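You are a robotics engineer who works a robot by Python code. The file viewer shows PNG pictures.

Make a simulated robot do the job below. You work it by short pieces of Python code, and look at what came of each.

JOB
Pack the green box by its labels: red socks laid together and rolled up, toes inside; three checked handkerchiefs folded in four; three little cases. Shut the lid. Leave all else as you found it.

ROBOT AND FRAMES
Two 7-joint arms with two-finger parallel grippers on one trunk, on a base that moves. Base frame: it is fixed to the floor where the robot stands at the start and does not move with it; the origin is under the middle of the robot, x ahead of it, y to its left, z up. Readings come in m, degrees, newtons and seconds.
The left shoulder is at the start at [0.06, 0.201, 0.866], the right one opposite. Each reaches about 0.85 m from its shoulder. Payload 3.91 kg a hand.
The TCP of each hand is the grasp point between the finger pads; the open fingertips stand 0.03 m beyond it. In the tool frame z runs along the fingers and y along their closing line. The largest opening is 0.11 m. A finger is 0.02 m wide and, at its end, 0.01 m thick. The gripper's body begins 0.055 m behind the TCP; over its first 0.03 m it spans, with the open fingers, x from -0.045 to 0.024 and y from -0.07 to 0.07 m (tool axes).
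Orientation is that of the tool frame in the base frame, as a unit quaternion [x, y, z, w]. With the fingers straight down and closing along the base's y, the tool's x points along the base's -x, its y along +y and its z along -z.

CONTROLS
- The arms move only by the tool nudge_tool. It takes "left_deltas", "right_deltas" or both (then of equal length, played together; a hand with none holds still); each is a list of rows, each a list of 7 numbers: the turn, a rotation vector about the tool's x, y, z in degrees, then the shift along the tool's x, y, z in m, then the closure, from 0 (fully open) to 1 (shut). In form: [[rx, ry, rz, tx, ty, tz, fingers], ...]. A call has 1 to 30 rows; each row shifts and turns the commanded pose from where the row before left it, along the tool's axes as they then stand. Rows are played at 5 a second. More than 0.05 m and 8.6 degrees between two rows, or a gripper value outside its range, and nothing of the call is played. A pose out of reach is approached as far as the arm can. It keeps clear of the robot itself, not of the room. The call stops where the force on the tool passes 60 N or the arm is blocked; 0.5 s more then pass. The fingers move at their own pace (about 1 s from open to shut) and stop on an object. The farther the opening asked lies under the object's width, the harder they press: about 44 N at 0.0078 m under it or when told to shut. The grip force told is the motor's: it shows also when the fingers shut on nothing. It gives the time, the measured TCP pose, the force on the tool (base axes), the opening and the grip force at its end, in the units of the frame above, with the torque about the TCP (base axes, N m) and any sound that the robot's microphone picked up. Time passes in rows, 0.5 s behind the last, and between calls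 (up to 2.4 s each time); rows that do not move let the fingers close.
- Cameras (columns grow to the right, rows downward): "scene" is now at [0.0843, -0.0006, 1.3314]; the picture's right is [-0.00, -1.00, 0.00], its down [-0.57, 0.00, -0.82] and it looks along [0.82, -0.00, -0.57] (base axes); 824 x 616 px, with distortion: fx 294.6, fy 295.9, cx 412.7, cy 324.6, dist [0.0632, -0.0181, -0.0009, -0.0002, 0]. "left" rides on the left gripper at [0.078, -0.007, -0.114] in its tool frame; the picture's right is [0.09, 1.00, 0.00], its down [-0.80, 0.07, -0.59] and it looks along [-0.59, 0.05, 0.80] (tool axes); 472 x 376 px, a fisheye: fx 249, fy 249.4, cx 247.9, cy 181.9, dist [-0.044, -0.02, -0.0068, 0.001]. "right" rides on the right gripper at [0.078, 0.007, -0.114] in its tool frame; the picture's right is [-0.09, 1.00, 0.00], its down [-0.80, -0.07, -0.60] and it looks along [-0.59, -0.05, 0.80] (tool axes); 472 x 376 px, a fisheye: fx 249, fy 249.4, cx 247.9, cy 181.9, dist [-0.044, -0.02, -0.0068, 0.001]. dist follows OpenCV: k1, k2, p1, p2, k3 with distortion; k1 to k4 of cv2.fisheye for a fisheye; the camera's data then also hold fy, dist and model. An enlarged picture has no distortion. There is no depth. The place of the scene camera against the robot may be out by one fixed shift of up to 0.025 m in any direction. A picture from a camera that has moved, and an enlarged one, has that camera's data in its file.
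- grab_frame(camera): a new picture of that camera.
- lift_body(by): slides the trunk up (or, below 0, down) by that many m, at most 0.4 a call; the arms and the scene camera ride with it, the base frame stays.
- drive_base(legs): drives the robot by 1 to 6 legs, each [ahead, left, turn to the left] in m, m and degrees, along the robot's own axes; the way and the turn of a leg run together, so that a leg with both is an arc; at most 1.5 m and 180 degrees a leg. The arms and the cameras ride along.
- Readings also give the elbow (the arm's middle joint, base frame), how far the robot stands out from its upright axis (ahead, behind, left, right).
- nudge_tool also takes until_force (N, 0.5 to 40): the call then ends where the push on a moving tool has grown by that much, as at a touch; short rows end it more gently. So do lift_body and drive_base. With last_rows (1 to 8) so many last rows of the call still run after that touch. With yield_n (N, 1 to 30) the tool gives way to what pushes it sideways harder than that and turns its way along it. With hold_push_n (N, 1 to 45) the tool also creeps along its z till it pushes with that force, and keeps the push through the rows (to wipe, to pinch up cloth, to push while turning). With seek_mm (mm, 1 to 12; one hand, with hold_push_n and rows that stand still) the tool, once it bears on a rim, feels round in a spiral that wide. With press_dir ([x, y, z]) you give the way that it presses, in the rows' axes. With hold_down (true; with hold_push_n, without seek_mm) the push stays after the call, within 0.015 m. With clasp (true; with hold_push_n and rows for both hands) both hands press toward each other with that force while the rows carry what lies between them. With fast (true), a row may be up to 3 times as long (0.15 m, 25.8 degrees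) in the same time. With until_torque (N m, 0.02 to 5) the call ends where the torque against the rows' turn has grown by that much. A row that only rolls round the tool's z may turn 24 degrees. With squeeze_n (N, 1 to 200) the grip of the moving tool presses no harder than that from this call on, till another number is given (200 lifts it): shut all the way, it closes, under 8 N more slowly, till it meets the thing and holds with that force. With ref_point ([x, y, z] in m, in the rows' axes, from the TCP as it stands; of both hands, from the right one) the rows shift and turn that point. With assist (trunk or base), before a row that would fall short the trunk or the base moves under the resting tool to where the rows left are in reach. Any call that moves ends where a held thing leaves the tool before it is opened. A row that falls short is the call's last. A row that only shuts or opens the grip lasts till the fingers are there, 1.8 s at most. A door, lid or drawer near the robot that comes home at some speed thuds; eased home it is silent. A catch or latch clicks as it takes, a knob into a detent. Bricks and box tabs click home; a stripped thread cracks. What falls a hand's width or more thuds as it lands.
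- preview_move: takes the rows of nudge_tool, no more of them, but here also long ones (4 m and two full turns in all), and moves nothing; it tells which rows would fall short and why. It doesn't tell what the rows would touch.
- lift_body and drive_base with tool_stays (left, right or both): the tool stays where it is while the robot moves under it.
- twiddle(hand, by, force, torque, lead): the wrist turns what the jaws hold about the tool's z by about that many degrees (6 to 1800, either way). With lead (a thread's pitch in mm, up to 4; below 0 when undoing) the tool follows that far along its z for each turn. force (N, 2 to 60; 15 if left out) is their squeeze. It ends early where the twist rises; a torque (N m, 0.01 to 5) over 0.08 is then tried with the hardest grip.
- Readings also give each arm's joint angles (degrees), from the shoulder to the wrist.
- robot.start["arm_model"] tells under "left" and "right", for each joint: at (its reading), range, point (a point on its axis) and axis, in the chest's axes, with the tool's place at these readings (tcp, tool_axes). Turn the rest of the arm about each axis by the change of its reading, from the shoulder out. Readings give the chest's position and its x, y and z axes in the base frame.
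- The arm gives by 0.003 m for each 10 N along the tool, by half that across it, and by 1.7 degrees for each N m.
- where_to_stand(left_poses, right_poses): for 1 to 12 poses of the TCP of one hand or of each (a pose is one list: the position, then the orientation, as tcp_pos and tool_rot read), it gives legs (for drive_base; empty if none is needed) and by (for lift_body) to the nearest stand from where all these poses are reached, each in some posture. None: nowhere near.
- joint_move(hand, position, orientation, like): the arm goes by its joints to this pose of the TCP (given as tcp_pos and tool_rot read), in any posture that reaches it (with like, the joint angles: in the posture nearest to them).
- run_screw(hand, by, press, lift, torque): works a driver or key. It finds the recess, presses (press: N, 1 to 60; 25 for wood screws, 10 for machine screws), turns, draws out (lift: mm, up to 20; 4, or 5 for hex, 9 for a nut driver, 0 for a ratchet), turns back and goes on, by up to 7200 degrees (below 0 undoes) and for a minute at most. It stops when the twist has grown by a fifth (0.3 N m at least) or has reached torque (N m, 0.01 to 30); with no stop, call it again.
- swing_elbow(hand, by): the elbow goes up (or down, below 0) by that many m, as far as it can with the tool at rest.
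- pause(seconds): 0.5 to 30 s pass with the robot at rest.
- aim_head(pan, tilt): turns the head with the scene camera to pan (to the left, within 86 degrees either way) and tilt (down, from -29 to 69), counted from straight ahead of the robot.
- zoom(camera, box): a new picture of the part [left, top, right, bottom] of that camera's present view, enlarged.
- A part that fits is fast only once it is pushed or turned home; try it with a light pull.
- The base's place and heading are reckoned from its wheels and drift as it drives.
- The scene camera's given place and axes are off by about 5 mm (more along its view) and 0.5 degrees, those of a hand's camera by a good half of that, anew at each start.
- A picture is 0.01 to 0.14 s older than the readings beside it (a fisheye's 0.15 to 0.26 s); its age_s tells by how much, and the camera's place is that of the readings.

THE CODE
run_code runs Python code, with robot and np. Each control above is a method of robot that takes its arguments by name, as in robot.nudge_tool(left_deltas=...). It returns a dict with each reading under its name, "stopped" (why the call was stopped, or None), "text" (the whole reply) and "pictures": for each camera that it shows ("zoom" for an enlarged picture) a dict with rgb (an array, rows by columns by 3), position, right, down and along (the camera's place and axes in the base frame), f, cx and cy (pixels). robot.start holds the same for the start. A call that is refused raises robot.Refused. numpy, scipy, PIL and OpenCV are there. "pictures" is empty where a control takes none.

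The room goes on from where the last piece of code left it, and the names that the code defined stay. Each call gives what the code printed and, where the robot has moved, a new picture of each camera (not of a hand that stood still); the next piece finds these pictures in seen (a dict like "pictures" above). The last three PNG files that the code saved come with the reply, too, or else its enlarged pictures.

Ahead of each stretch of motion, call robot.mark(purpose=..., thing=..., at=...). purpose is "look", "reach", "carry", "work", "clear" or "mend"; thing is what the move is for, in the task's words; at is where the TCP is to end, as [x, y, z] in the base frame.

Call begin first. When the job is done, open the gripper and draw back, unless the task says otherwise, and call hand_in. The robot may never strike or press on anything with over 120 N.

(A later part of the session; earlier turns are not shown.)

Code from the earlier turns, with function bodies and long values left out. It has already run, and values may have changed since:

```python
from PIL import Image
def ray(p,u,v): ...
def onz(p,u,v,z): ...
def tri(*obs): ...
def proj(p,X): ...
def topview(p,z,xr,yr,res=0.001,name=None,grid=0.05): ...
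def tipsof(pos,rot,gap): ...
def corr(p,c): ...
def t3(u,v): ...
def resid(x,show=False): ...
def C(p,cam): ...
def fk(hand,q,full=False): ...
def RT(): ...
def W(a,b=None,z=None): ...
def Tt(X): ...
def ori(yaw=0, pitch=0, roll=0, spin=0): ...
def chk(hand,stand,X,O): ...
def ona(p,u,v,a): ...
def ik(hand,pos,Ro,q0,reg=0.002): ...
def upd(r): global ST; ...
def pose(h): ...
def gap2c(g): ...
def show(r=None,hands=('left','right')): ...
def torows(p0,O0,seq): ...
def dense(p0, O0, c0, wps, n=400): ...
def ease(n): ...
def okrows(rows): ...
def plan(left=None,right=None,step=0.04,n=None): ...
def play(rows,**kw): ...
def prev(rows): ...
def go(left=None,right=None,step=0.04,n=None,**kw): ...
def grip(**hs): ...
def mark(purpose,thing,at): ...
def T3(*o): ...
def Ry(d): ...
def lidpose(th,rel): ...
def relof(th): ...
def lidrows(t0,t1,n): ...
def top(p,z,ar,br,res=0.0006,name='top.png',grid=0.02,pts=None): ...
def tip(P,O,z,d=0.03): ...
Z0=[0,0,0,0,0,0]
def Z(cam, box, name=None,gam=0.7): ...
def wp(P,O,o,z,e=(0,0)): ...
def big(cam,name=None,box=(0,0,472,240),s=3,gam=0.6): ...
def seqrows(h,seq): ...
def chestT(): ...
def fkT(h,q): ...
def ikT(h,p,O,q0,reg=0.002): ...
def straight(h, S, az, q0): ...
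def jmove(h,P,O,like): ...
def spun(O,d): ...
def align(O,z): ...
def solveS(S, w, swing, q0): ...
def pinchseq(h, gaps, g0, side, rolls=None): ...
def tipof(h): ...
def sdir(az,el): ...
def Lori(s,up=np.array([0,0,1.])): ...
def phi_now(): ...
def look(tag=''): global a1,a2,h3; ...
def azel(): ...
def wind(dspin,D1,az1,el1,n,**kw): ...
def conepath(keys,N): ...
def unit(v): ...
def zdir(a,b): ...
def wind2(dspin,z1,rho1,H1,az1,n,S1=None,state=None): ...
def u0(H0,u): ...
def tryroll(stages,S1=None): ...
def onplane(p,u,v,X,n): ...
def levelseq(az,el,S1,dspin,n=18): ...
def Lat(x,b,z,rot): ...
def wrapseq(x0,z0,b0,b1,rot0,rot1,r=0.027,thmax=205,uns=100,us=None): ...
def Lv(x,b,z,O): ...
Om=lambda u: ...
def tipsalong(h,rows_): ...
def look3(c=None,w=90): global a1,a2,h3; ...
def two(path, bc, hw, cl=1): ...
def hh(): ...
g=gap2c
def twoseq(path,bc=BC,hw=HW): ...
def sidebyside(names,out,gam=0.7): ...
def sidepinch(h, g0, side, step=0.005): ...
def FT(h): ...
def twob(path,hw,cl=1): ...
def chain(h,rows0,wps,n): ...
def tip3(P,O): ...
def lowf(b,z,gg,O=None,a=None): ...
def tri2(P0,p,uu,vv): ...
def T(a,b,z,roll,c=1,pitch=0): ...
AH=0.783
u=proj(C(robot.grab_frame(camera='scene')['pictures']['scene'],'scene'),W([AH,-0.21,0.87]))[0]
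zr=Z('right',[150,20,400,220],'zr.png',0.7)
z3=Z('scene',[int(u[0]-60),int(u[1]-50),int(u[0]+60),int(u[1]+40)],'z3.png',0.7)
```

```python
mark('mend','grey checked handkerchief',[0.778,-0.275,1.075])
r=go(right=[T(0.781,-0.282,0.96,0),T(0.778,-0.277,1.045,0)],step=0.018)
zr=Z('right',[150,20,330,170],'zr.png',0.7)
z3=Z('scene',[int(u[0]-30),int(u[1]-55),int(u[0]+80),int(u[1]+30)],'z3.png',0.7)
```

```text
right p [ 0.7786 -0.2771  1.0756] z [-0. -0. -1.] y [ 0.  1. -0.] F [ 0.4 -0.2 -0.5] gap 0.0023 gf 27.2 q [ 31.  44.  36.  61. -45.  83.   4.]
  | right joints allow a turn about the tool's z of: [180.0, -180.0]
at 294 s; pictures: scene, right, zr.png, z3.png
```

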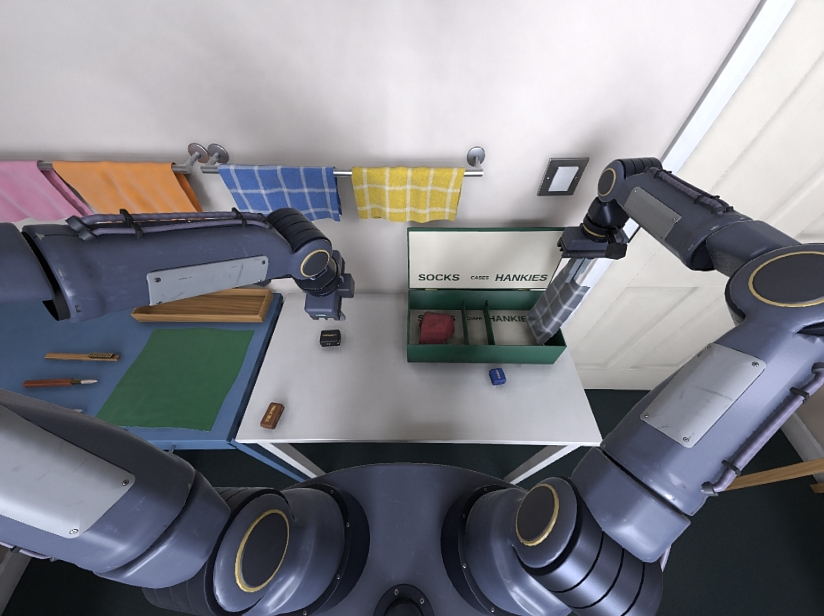

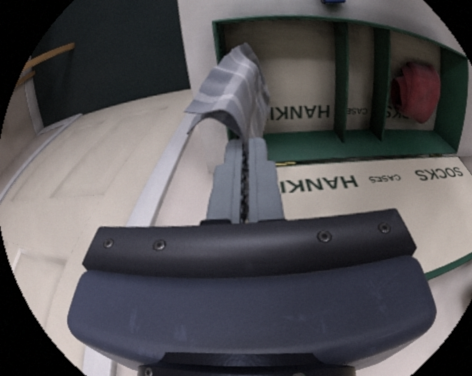

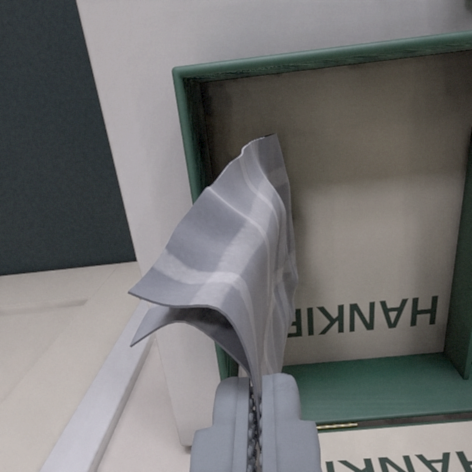

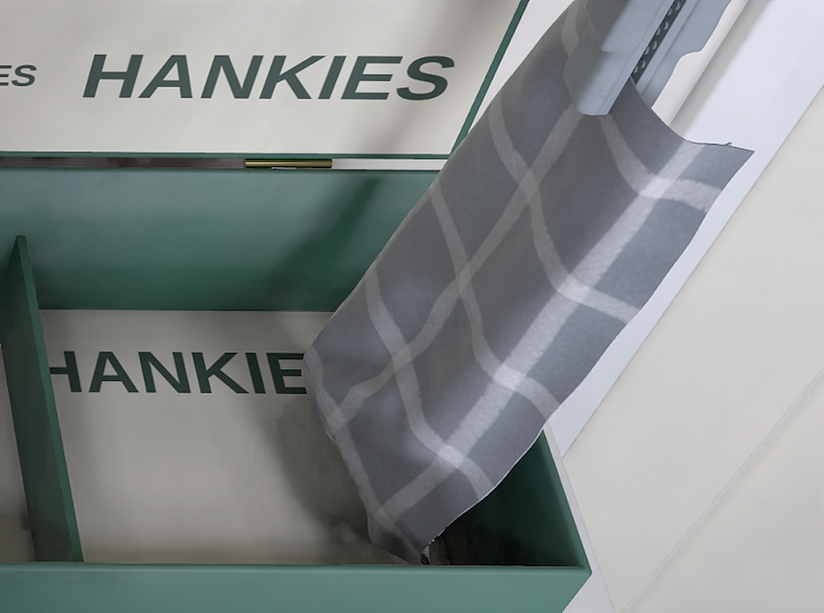

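```python
AH=0.779
mark('work','grey checked handkerchief',[AH,-0.137,0.92])
r=go(right=[T(AH,-0.271,1.03,0),T(AH,-0.252,1.007,0),T(AH,-0.215,0.968,0),T(AH,-0.177,0.928,0),T(AH,-0.137,0.892,0)],step=0.014)
zr=Z('right',[80,20,320,220],'zr.png',0.7)
z3=Z('scene',[int(u[0]-60),int(u[1]-50),int(u[0]+60),int(u[1]+40)],'z3.png',0.7)
top(zr,0.809,(0.68,0.89),(-0.32,-0.12),0.0003,'tr.png',0.01)
```

```text
right p [ 0.7789 -0.1364  0.9216] z [-0.01 -0.   -1.  ] y [ 0.01  1.   -0.  ] F [ 0.3 -0.3 -0.1] gap 0.0023 gf 26.7 q [ 22.  57.  30.  76. -53.  62.  27.]
  | right joints allow a turn about the tool's z of: [210.0, -200.0]
at 298 s; pictures: scene, right, zr.png, z3.png, tr.png
```

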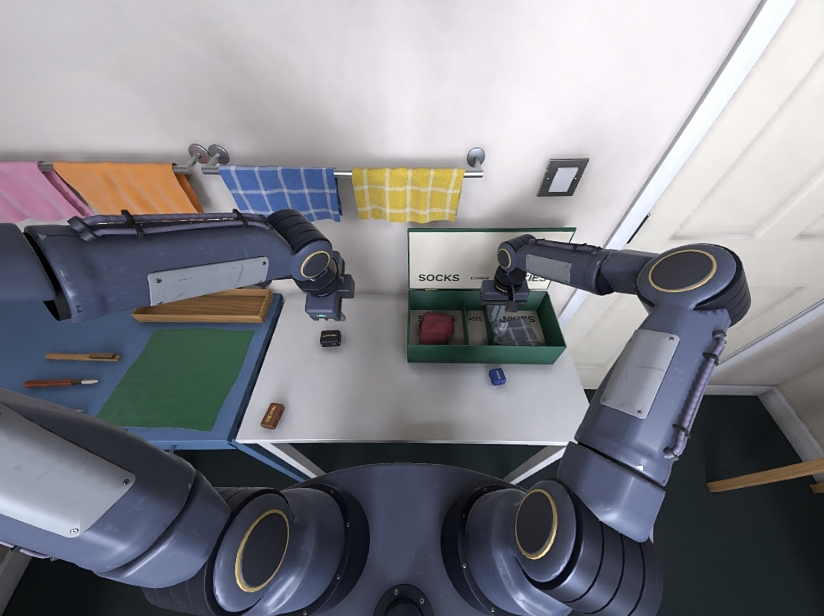

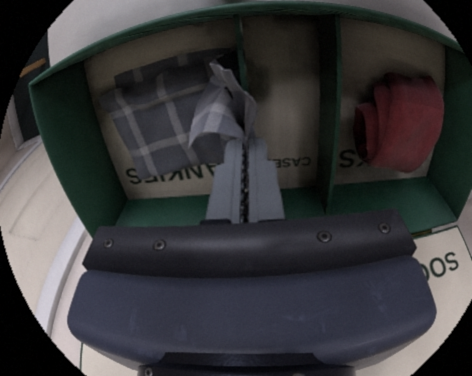

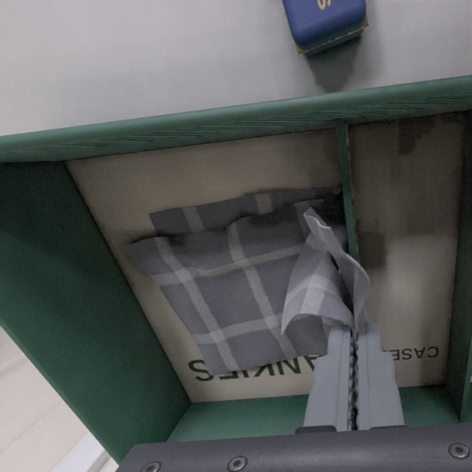

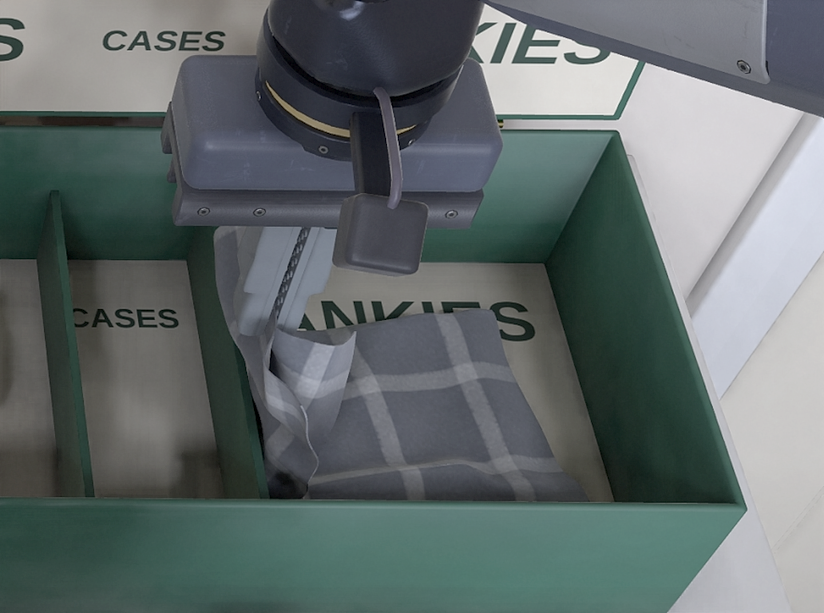

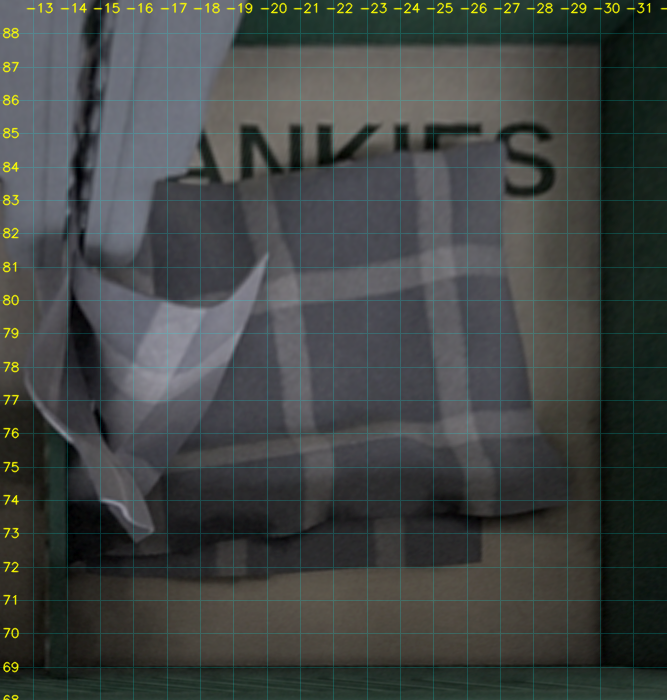

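```python
def TY(a,b,z,yaw=0,roll=0,c=1,pitch=0):
    O=ori(yaw,pitch,roll); return (tip3([a,b,z],O),O,c)
mark('work','grey checked handkerchief',[0.772,-0.232,0.89])
r=go(right=[TY(0.778,-0.155,0.888,1),TY(0.776,-0.19,0.885,3),TY(0.773,-0.218,0.873,5),TY(0.772,-0.234,0.858,6)],step=0.013)
zr=Z('right',[150,40,370,230],'zr.png',0.6)
z3=Z('scene',[int(u[0]-45),int(u[1]-35),int(u[0]+55),int(u[1]+40)],'z3.png',0.6)
top(zr,0.809,(0.68,0.89),(-0.32,-0.12),0.0003,'tr.png',0.01)
```

```text
right p [ 0.7727 -0.2336  0.888 ] z [ 0.01 -0.   -1.  ] y [-0.11  0.99 -0.  ] F [ 0.6 -0.5  0.1] gap 0.0023 gf 26.5 q [ 33.  58.  30.  74. -54.  59.  10.]
  | right joints allow a turn about the tool's z of: [220.0, -190.0]
at 300 s; pictures: scene, right, zr.png, z3.png, tr.png
```

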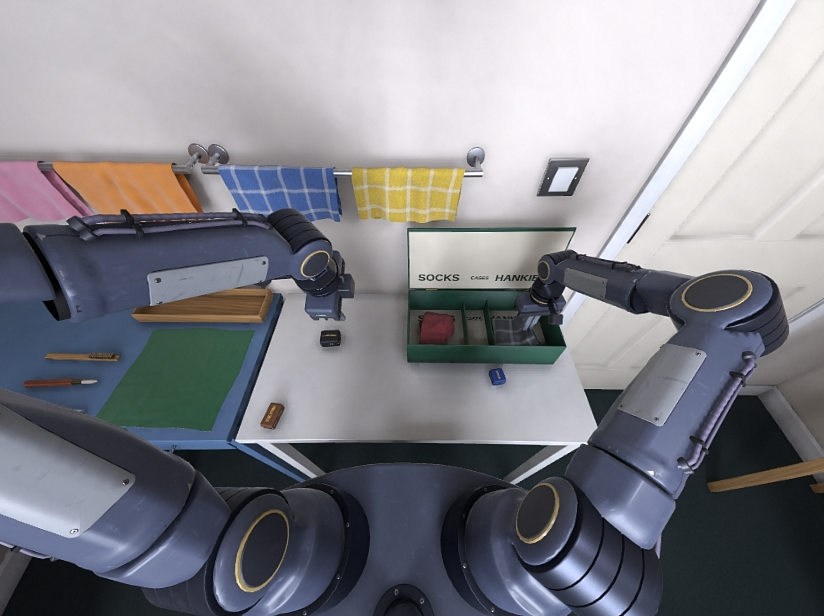

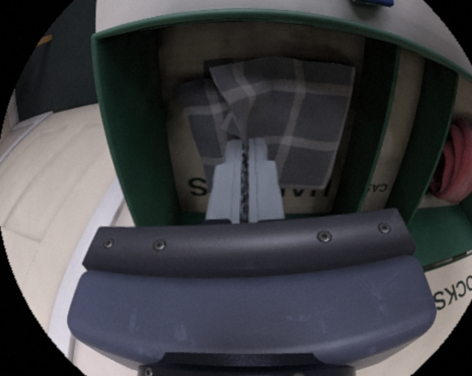

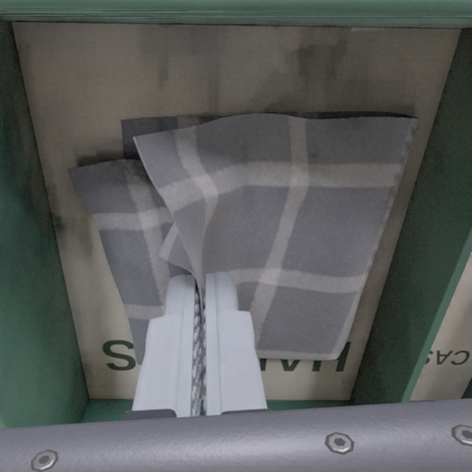

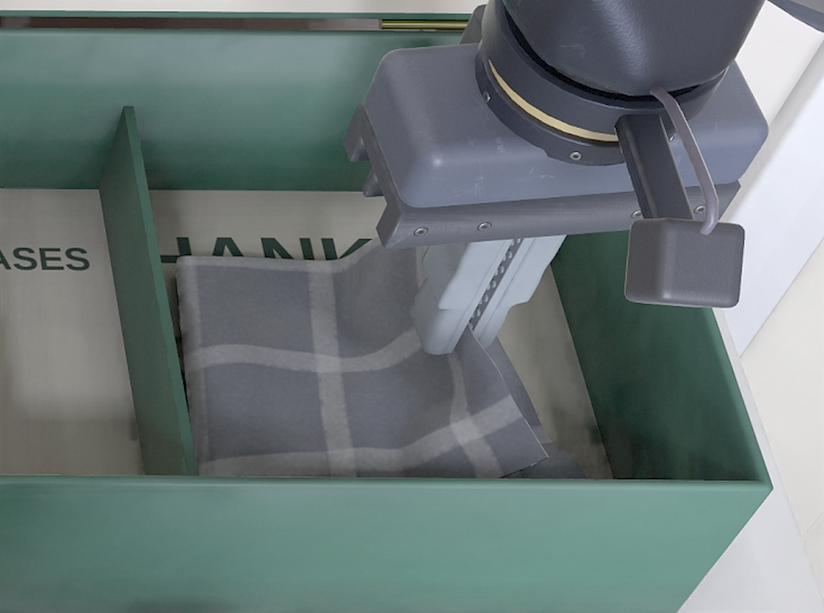

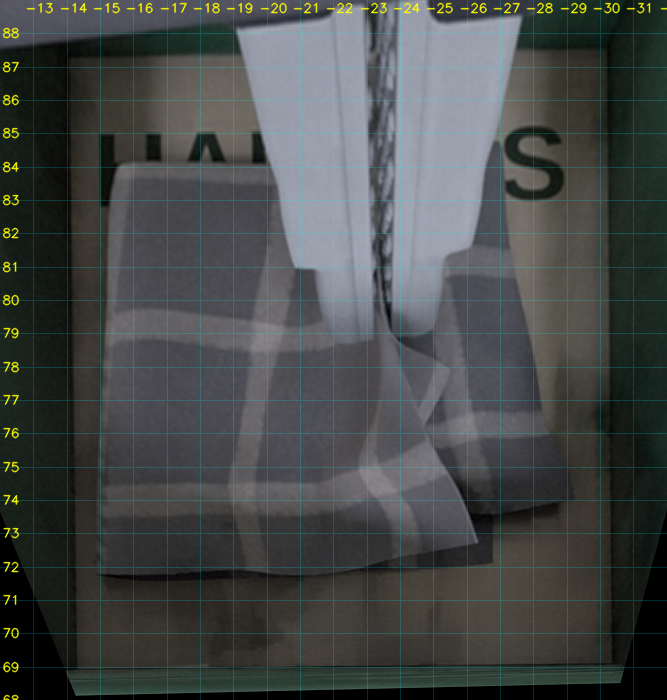

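```python
zr=Z('right',[200,70,280,150],'zr.png',0.5)
u2=proj(C(robot.grab_frame(camera='scene')['pictures']['scene'],'scene'),W([0.76,-0.24,0.84]))[0]
z3=Z('scene',[int(u2[0]-24),int(u2[1]-18),int(u2[0]+24),int(u2[1]+18)],'z3.png',0.5)
```

```text
at 300 s; pictures: zr.png, z3.png
```

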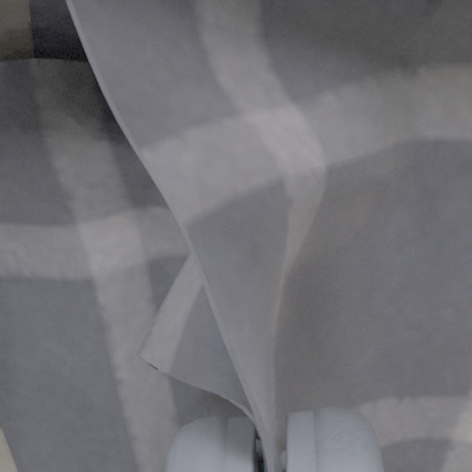

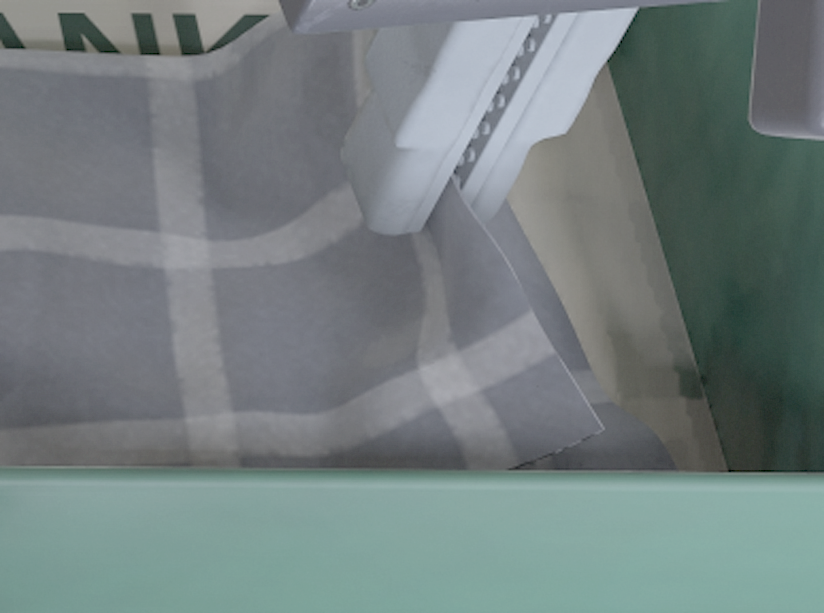

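```python
mark('work','grey checked handkerchief',[0.782,-0.247,0.847])
rows=plan(right=[TY(0.768,-0.244,0.842,6),TY(0.774,-0.249,0.828,6),TY(0.782,-0.247,0.817,5)],n=6)['right']
r=play({'right':rows})
mark('clear','grey checked handkerchief',[0.77,-0.25,0.98])
rows=seqrows('right',[TY(0.782,-0.250,0.8165,5,0,g(0.014)),TY(0.782,-0.255,0.8165,5,0,g(0.02)),TY(0.782,-0.261,0.8165,5,0,g(0.02)),TY(0.782,-0.267,0.8165,5,0,g(0.02)),TY(0.782,-0.267,0.824,5,0,g(0.02))])
rows=chain('right',rows,[TY(0.781,-0.262,0.87,5,0,g(0.022)),TY(0.76,-0.24,0.96,15,0,g(0.03))],7)
r=play({'right':rows})
zr=Z('right',[130,20,370,230],'zr.png',0.6)
z3=Z('scene',[int(u[0]-45),int(u[1]-35),int(u[0]+55),int(u[1]+40)],'z3.png',0.6)
top(zr,0.811,(0.68,0.89),(-0.32,-0.12),0.0003,'tr.png',0.01)
```

```text
right p [ 0.7824 -0.247   0.8479] z [-0.01  0.   -1.  ] y [-0.08  1.    0.  ] F [0.4 0.1 0.2] gap 0.0023 gf 26.5 q [ 34.  64.  30.  67. -56.  59.   8.]
  | right joints allow a turn about the tool's z of: [220.0, -180.0]
right p [ 0.7593 -0.2395  0.9901] z [ 0. -0. -1.] y [-0.26  0.97 -0.  ] F [ 0.6 -0.3 -0.1] gap 0.0293 gf 0.2 q [ 34.  47.  37.  76. -51.  70.  -1.]
  | right joints allow a turn about the tool's z of: [230.0, -180.0]
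at 305 s; pictures: scene, right, zr.png, z3.png, tr.png
```

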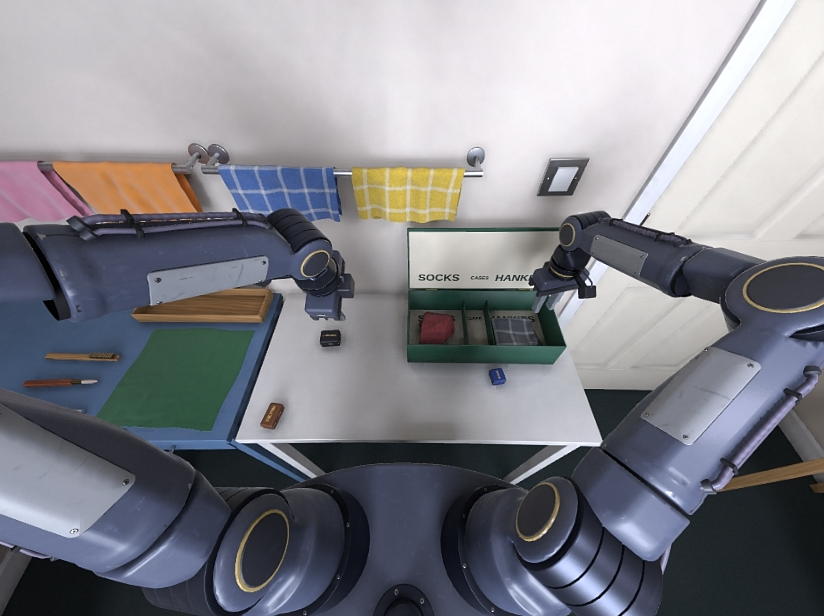

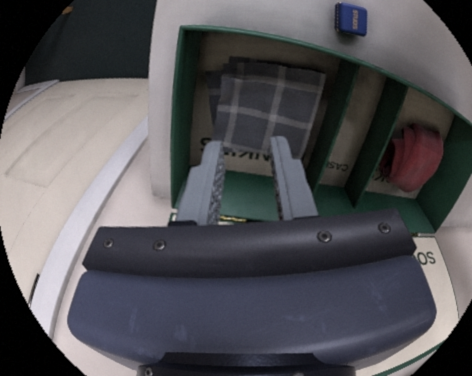

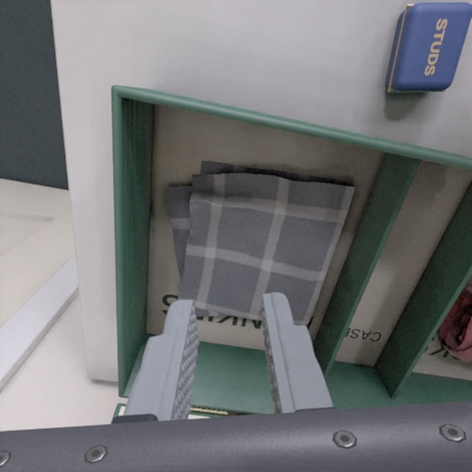

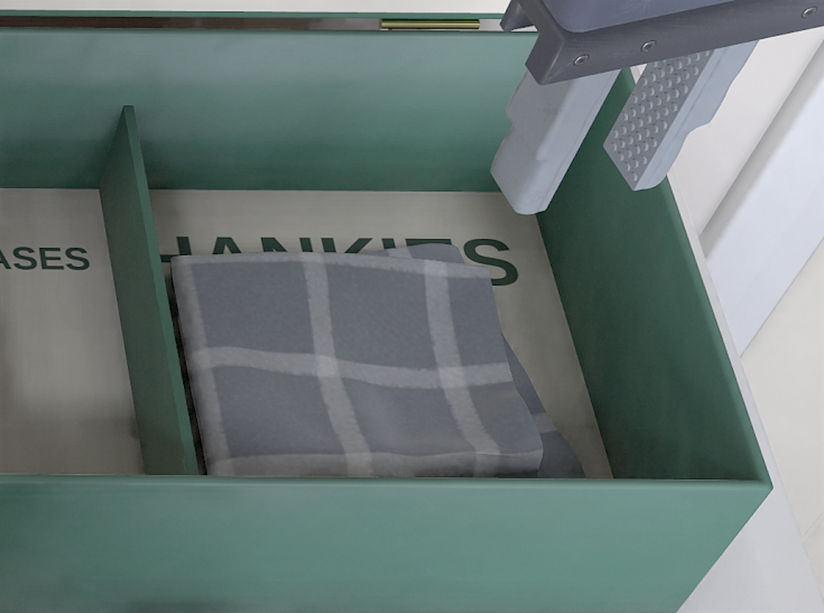

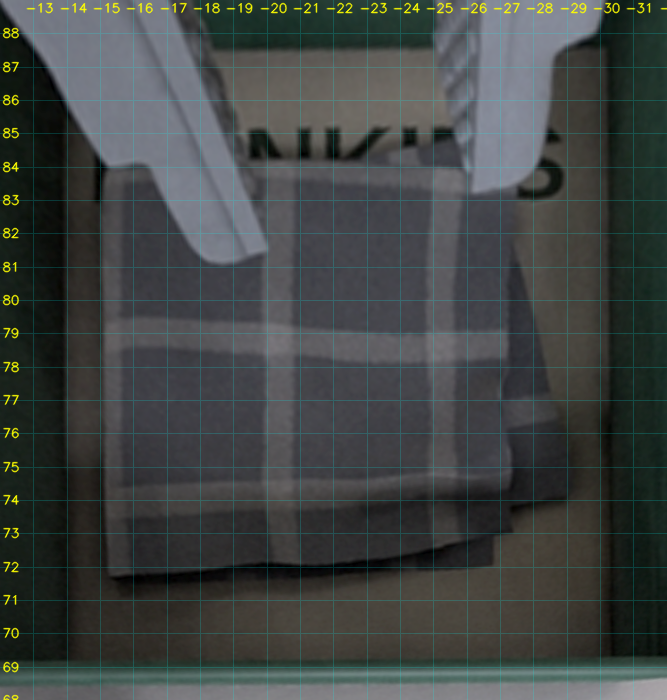

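```python
zs=Z('scene',[335,135,495,240],'zs.png',0.9)
zl=Z('left',[340,120,472,376],'zl.png',0.7)
sr=robot.grab_frame(camera='right')['pictures']['right']
print(zs['rgb'].shape, zl['rgb'].shape)
```

```text
(613, 824, 3) (472, 472, 3)
at 305 s; pictures: zs.png, zl.png
```

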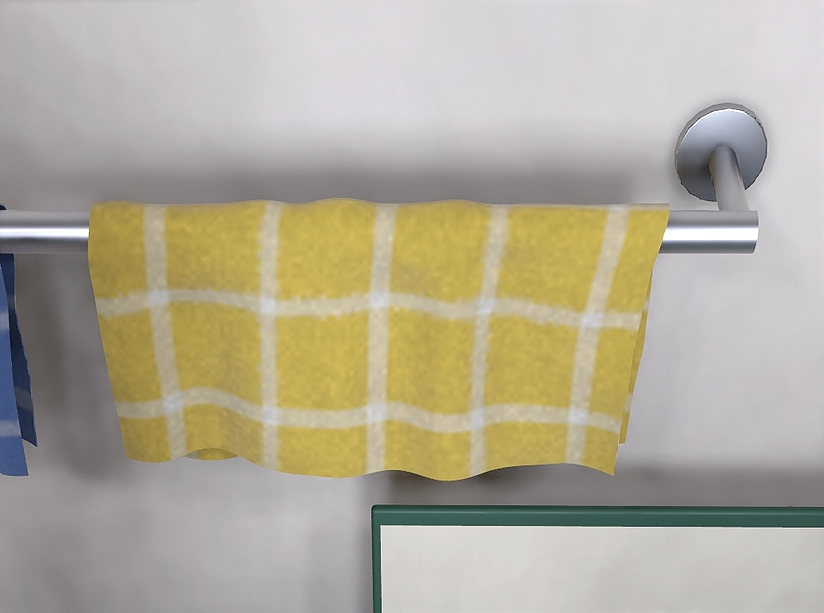

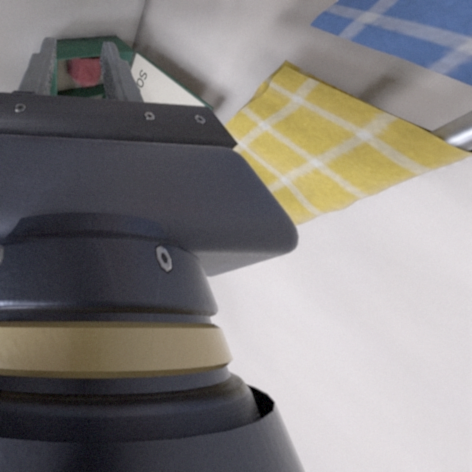

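```python
print('corner',T3((zs,124,457),(zl,287,62)))
print('cross1',T3((zs,158,298),(zl,364,133)),'cross2',T3((zs,174,403),(zl,297,96)))
for nm,(uu,vv) in dict(railL=(50,233),railR=(715,232),yl=(89,233),yr=(664,233)).items(): print(nm,np.round(ona(zs,uu,vv,0.912),4))
print('front lower',[np.round(ona(zs,uu,vv,0.9025),3) for uu,vv in ((124,457),(345,478),(614,474))],'back lower',np.round(ona(zs,625,442,0.9215),3))
print('stripes',[np.round(ona(zs,uu,vv,0.9025),3) for uu,vv in ((380,298),(378,414),(590,320),(580,415))])
print('rail dia',np.round(ona(zs,50,211,0.912)-ona(zs,50,254,0.912),4))
```

```text
corner (array([0.8919, 0.2251, 1.1369]), [0.0009, 0.0009])
cross1 (array([0.889 , 0.1985, 1.2154]), [0.0005, 0.0005]) cross2 (array([0.8911, 0.198 , 1.1649]), [0.0004, 0.0004])
railL [0.912  0.2445 1.2306]
railR [ 0.912  -0.0367  1.2323]
yl [0.912  0.2279 1.2306]
yr [ 0.912  -0.0153  1.2318]
front lower [array([0.902, 0.227, 1.129]), array([0.903, 0.123, 1.118]), array([ 0.902, -0.006,  1.121])] back lower [ 0.922 -0.012  1.126]
stripes [array([0.902, 0.105, 1.208]), array([0.902, 0.106, 1.152]), array([0.902, 0.013, 1.198]), array([0.902, 0.013, 1.152])]
rail dia [ 0.     -0.0035  0.0184]
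at 305 s; pictures: none, as the robot has not moved
```

```python
RA,RZ=0.905,1.237; LN=30; zt=np.array([np.sin(np.radians(LN)),-np.cos(np.radians(LN))])
BY=0.106; HW2=0.103
def railw(bc,back,c,ln=LN,da=0,dz=0): 
    return (RA-back*zt[0]+da,bc,RZ-back*zt[1]+dz,ln,c)
w=twob([(0.79,BY,1.285,28,g(0.045)),railw(BY,0.05,g(0.046))],HW2)
w['right']=[([0.735,-0.18,1.12],ori(45,0,-8),g(0.035))]+w['right']
mark('reach','yellow checked handkerchief',[RA-0.04,BY,RZ+0.07])
rows=plan(**w,step=0.04); print(len(rows['left']))
pv=robot.preview_move(left_deltas=rows['left'],right_deltas=rows['right'])['text']; print(pv)
if pv.startswith('every'):
    r=play(rows)
    zl=Z('left',[150,40,350,240],'zl.png',0.8); zr=Z('right',[150,40,350,240],'zr.png',0.8); sidebyside(['zl.png','zr.png'],'zz.png',1)
    zs=Z('scene',[335,115,495,235],'zs.png',0.9); Image.open('zz.png').save('zz.png')
```

```text
16
every row is in reach
left p [0.8646 0.2091 1.3072] z [ 0.5  -0.   -0.87] y [ 0.87 -0.    0.5 ] F [-0.3  1.1  0.4] gap 0.0449 gf 0.2 q [-16.  44.  21.  39. -45.  81. -67.]
right p [0.8645 0.0023 1.3068] z [ 0.5   0.   -0.87] y [-0.87  0.   -0.5 ] F [ 0.5 -0.2  0.4] gap 0.0452 gf 0.1 q [ -7.  48.  50.  40. -68.  88. -61.]
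  | left joints allow a turn about the tool's z of: [110.0, -250.0] | right joints allow a turn about the tool's z of: [230.0, -110.0]
at 309 s; pictures: scene, right, left, zr.png, zs.png, zz.png
```

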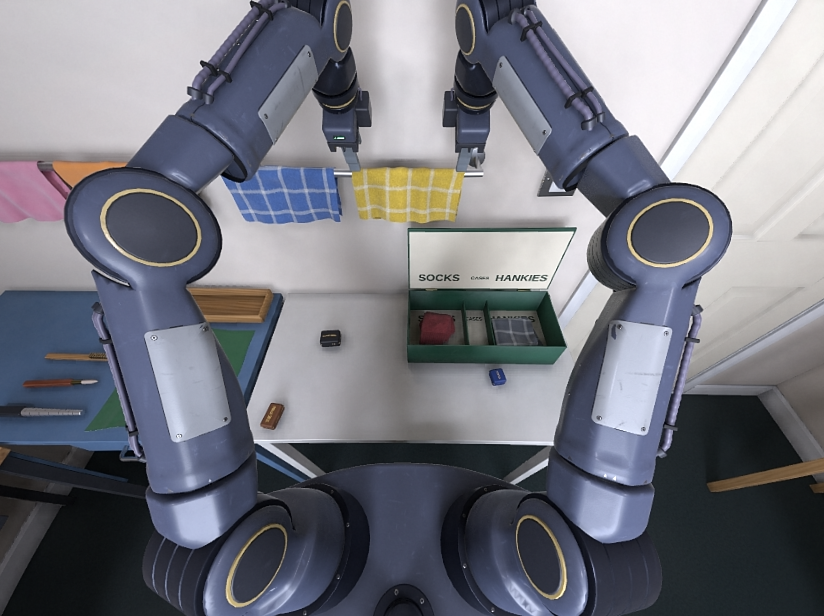

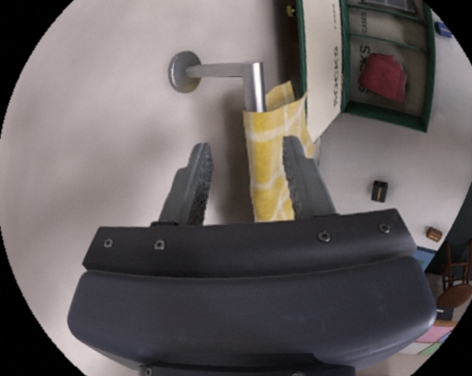

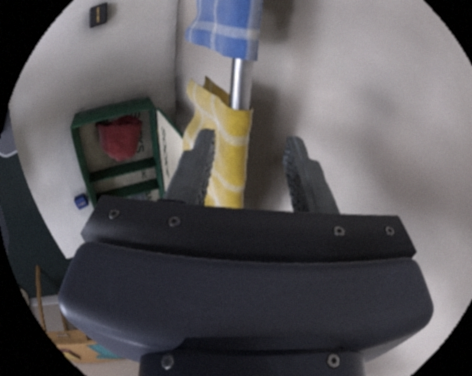

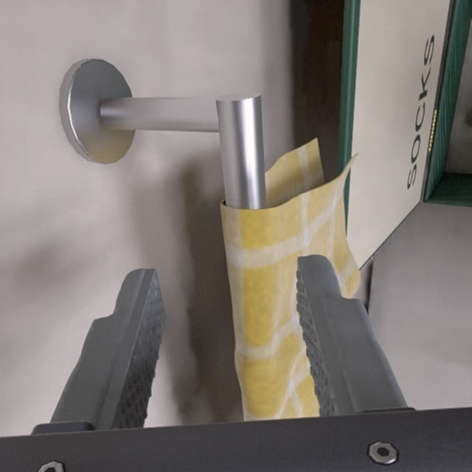

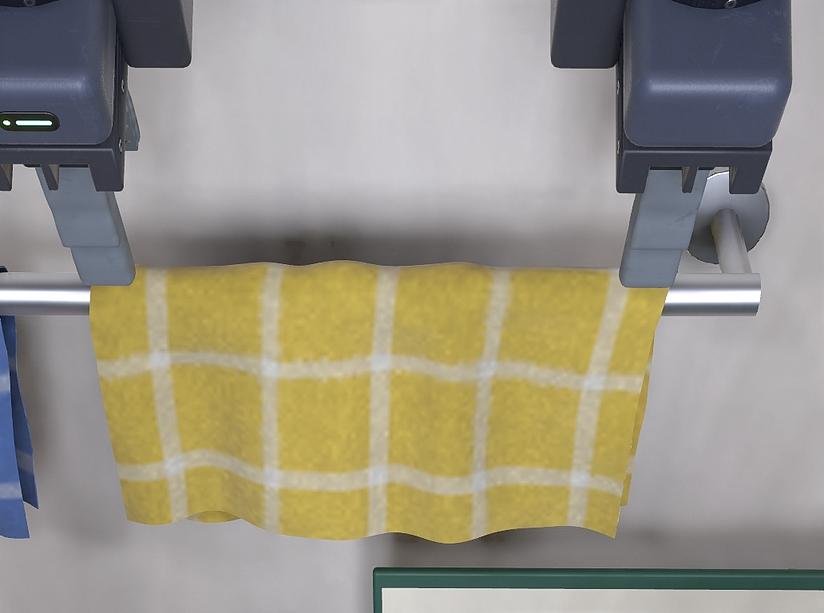

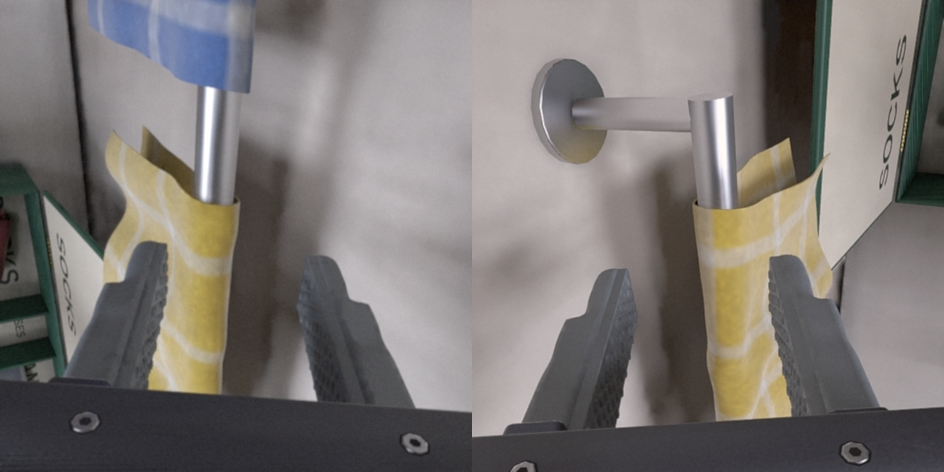

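```python
def rayT(p,uu,vv):
    o,d=ray(p,uu,vv); return Tt(o),np.ravel(d)@RT()
def railfix(views):
    A=[];B=[]
    for p,(u1,v1),(u2,v2) in views:
        o,d1=rayT(p,u1,v1); _,d2=rayT(p,u2,v2); e1=unit(d1[[0,2]]); e2=unit(d2[[0,2]]); e=unit(e1+e2); half=np.arccos(e1@e2)/2
        nn=np.array([-e[1],e[0]]); A.append(nn); B.append(nn@o[[0,2]])
        print('  dist for r=.009',np.round(o[[0,2]]+e*0.009/np.sin(half),4),'dir',np.round(e,2))
    return np.linalg.lstsq(np.array(A),np.array(B),rcond=None)[0]
print('L',railfix([(zl,(196,150),(238,150)),(zs,(50,273),(50,316))]))
print('R',railfix([(zr,(222,180),(265,180)),(zs,(715,273),(715,316))]))
print('front L',T3((zl,113,130),(zs,127,520)),'front R',T3((zr,358,152),(zs,616,538)),'back R',T3((zr,317,138),(zs,627,505)))
def onb(p,uu,vv,b):
    o,d=rayT(p,uu,vv); return o+d*(b-o[1])/d[1]
print('back L',np.round(onb(zl,144,126,0.225),4),np.round(ona(zl,144,126,0.911),4))
print('edge L',np.round(Tt(onz(zl,215,203,1.246)),4),'edge R',np.round(Tt(onz(zr,243,209,1.246)),4))
```

```text
dist for r=.009 [0.9081 1.2166] dir [ 0.49 -0.87]
  dist for r=.009 [0.9801 1.1953] dir [ 0.89 -0.46]
L [0.895  1.2396]
  dist for r=.009 [0.9024 1.2237] dir [ 0.5  -0.87]
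  dist for r=.009 [0.9853 1.1942] dir [ 0.89 -0.46]
R [0.8913 1.2429]
front L (array([0.8877, 0.2227, 1.1386]), [0.0003, 0.0003]) front R (array([ 0.8812, -0.0031,  1.135 ]), [0.0002, 0.0002]) back R (array([ 0.9042, -0.0097,  1.1367]), [0.0003, 0.0003])
back L [0.9037 0.225  1.1431] [0.911  0.2206 1.1244]
edge L [0.8921 0.2206 1.246 ] edge R [ 0.8906 -0.0114  1.246 ]
at 309 s; pictures: none, as the robot has not moved
```

```python
def astride(h,ra,rz,b,depth,c,ln=25):
    O=ori(-90,0,ln) if h=='left' else ori(90,0,-ln)
    return (tip3(np.array([ra,b,rz])+O[:,2]*depth,O),O,c)
RL=(0.8955,1.2385); RR=(0.892,1.2415); bl,br=0.2065,0.0045
mark('reach','yellow checked handkerchief',[0.883,BY,1.263])
r=go(left=[astride('left',*RL,bl,-0.02,g(0.042),27),astride('left',*RL,bl,0.004,g(0.036))],right=[astride('right',*RR,br,-0.02,g(0.042),27),astride('right',*RR,br,0.004,g(0.036))],n=6)
zl=Z('left',[180,70,320,210],'zl.png',0.8); zr=Z('right',[180,70,320,210],'zr.png',0.8); sidebyside(['zl.png','zr.png'],'zz.png',1)
zs=Z('scene',[335,115,495,235],'zs.png',0.9); Image.open('zz.png').save('zz.png')
```

```text
left p [0.8841 0.2067 1.2622] z [ 0.43 -0.   -0.9 ] y [ 0.9  -0.    0.43] F [-0.1  0.6  0.4] gap 0.0359 gf 0.0 q [-15.  50.  20.  34. -44.  82. -69.]
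right p [0.8807 0.0047 1.2654] z [ 0.43 -0.   -0.9 ] y [-0.9  -0.   -0.43] F [ 0.  -0.5  0.4] gap 0.0363 gf 0.0 q [ -8.  53.  48.  35. -68.  89. -63.]
  | left joints allow a turn about the tool's z of: [100.0, -250.0] | right joints allow a turn about the tool's z of: [240.0, -110.0]
at 311 s; pictures: scene, right, left, zr.png, zs.png, zz.png
```

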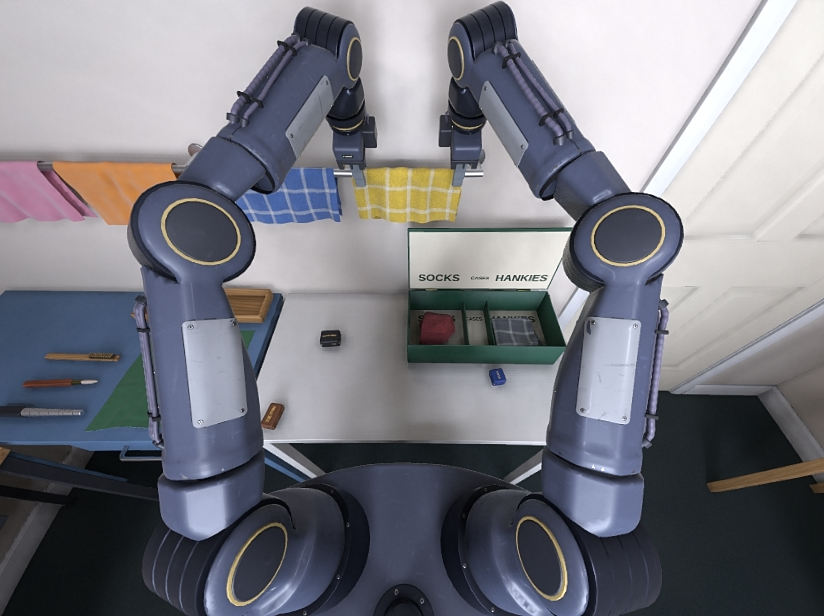

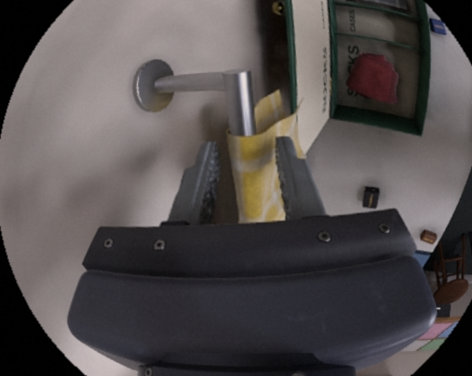

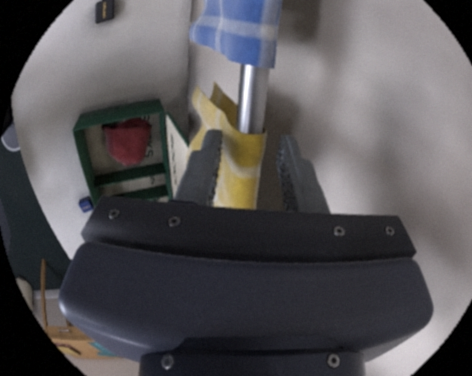

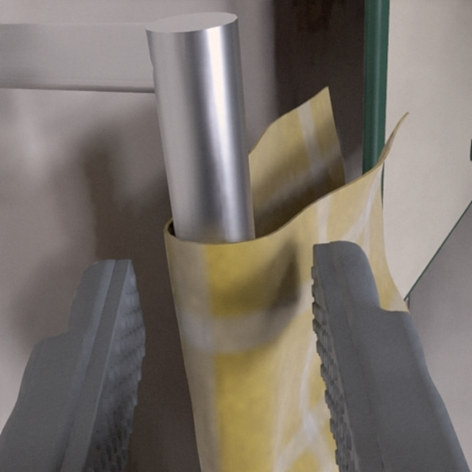

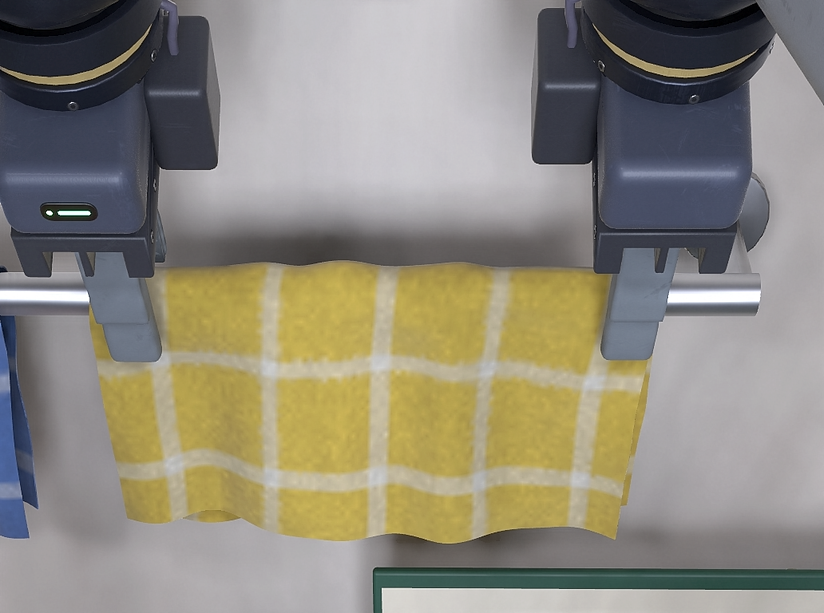

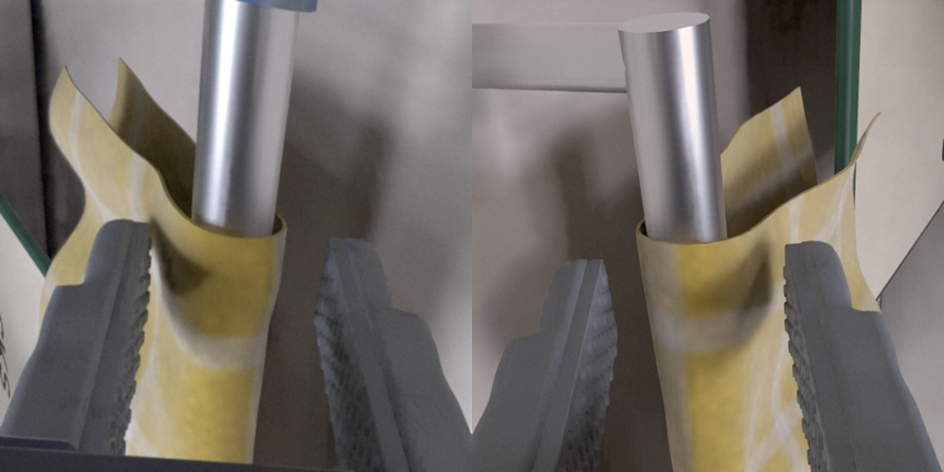

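```python
def railtool(h,p,e1,e2,r0):
    o,d1=rayT(p,*e1); _,d2=rayT(p,*e2); f1=unit(d1[[0,2]]); f2=unit(d2[[0,2]]); e=unit(f1+f2); half=np.arccos(f1@f2)/2
    X=o[[0,2]]+e*r0/np.sin(half); t=tipof(h); O=pose(h)[1]; d=np.array([X[0]-t[0],0,X[1]-t[2]])
    return np.round(X,4),'lat',round(d@O[:,1],4),'beyond tip',round(d@O[:,2],4)
for r0 in (0.008,0.009):
    print(r0,'L',railtool('left',zl,(193,190),(277,190),r0),'R',railtool('right',zr,(169,200),(251,200),r0))
print('L',railfix([(zl,(193,190),(277,190)),(zs,(50,273),(50,316))]))
print('R',railfix([(zr,(169,200),(251,200)),(zs,(715,273),(715,316))]))
```

```text
0.008 L (array([0.8946, 1.2397]), 'lat', np.float64(-0.0002), 'beyond tip', np.float64(-0.0052)) R (array([0.8935, 1.2382]), 'lat', np.float64(-0.0), 'beyond tip', np.float64(0.0))
0.009 L (array([0.9025, 1.2245]), 'lat', np.float64(0.0005), 'beyond tip', np.float64(0.0119)) R (array([0.9019, 1.2229]), 'lat', np.float64(-0.0011), 'beyond tip', np.float64(0.0175))
  dist for r=.009 [0.9025 1.2245] dir [ 0.47 -0.88]
  dist for r=.009 [0.9802 1.1952] dir [ 0.89 -0.46]
L [0.8945 1.2399]
  dist for r=.009 [0.9019 1.2229] dir [ 0.48 -0.88]
  dist for r=.009 [0.9854 1.1941] dir [ 0.89 -0.46]
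R [0.8908 1.2431]
at 311 s; pictures: none, as the robot has not moved
```

```python
r=play({'left':[Z0+[1]],'right':[Z0+[1]]},squeeze_n=12)
zl=Z('left',[180,70,320,210],'zl.png',0.8); zr=Z('right',[180,70,320,210],'zr.png',0.8); sidebyside(['zl.png','zr.png'],'zz.png',1)
```

```text
left p [0.8826 0.2066 1.2613] z [ 0.42 -0.   -0.91] y [0.91 0.   0.42] F [-4.9  0.7  0.4] gap 0.0183 gf 10.5 q [-14.  50.  20.  34. -43.  82. -69.]
right p [0.8816 0.0045 1.2659] z [ 0.43 -0.   -0.9 ] y [-0.9  -0.   -0.43] F [2.4 0.1 3. ] gap 0.0183 gf 11.2 q [ -7.  54.  51.  34. -70.  90. -63.]
  | left joints allow a turn about the tool's z of: [100.0, -250.0] | right joints allow a turn about the tool's z of: [240.0, -110.0]
at 313 s; pictures: scene, right, left, zl.png, zr.png, zz.png
```

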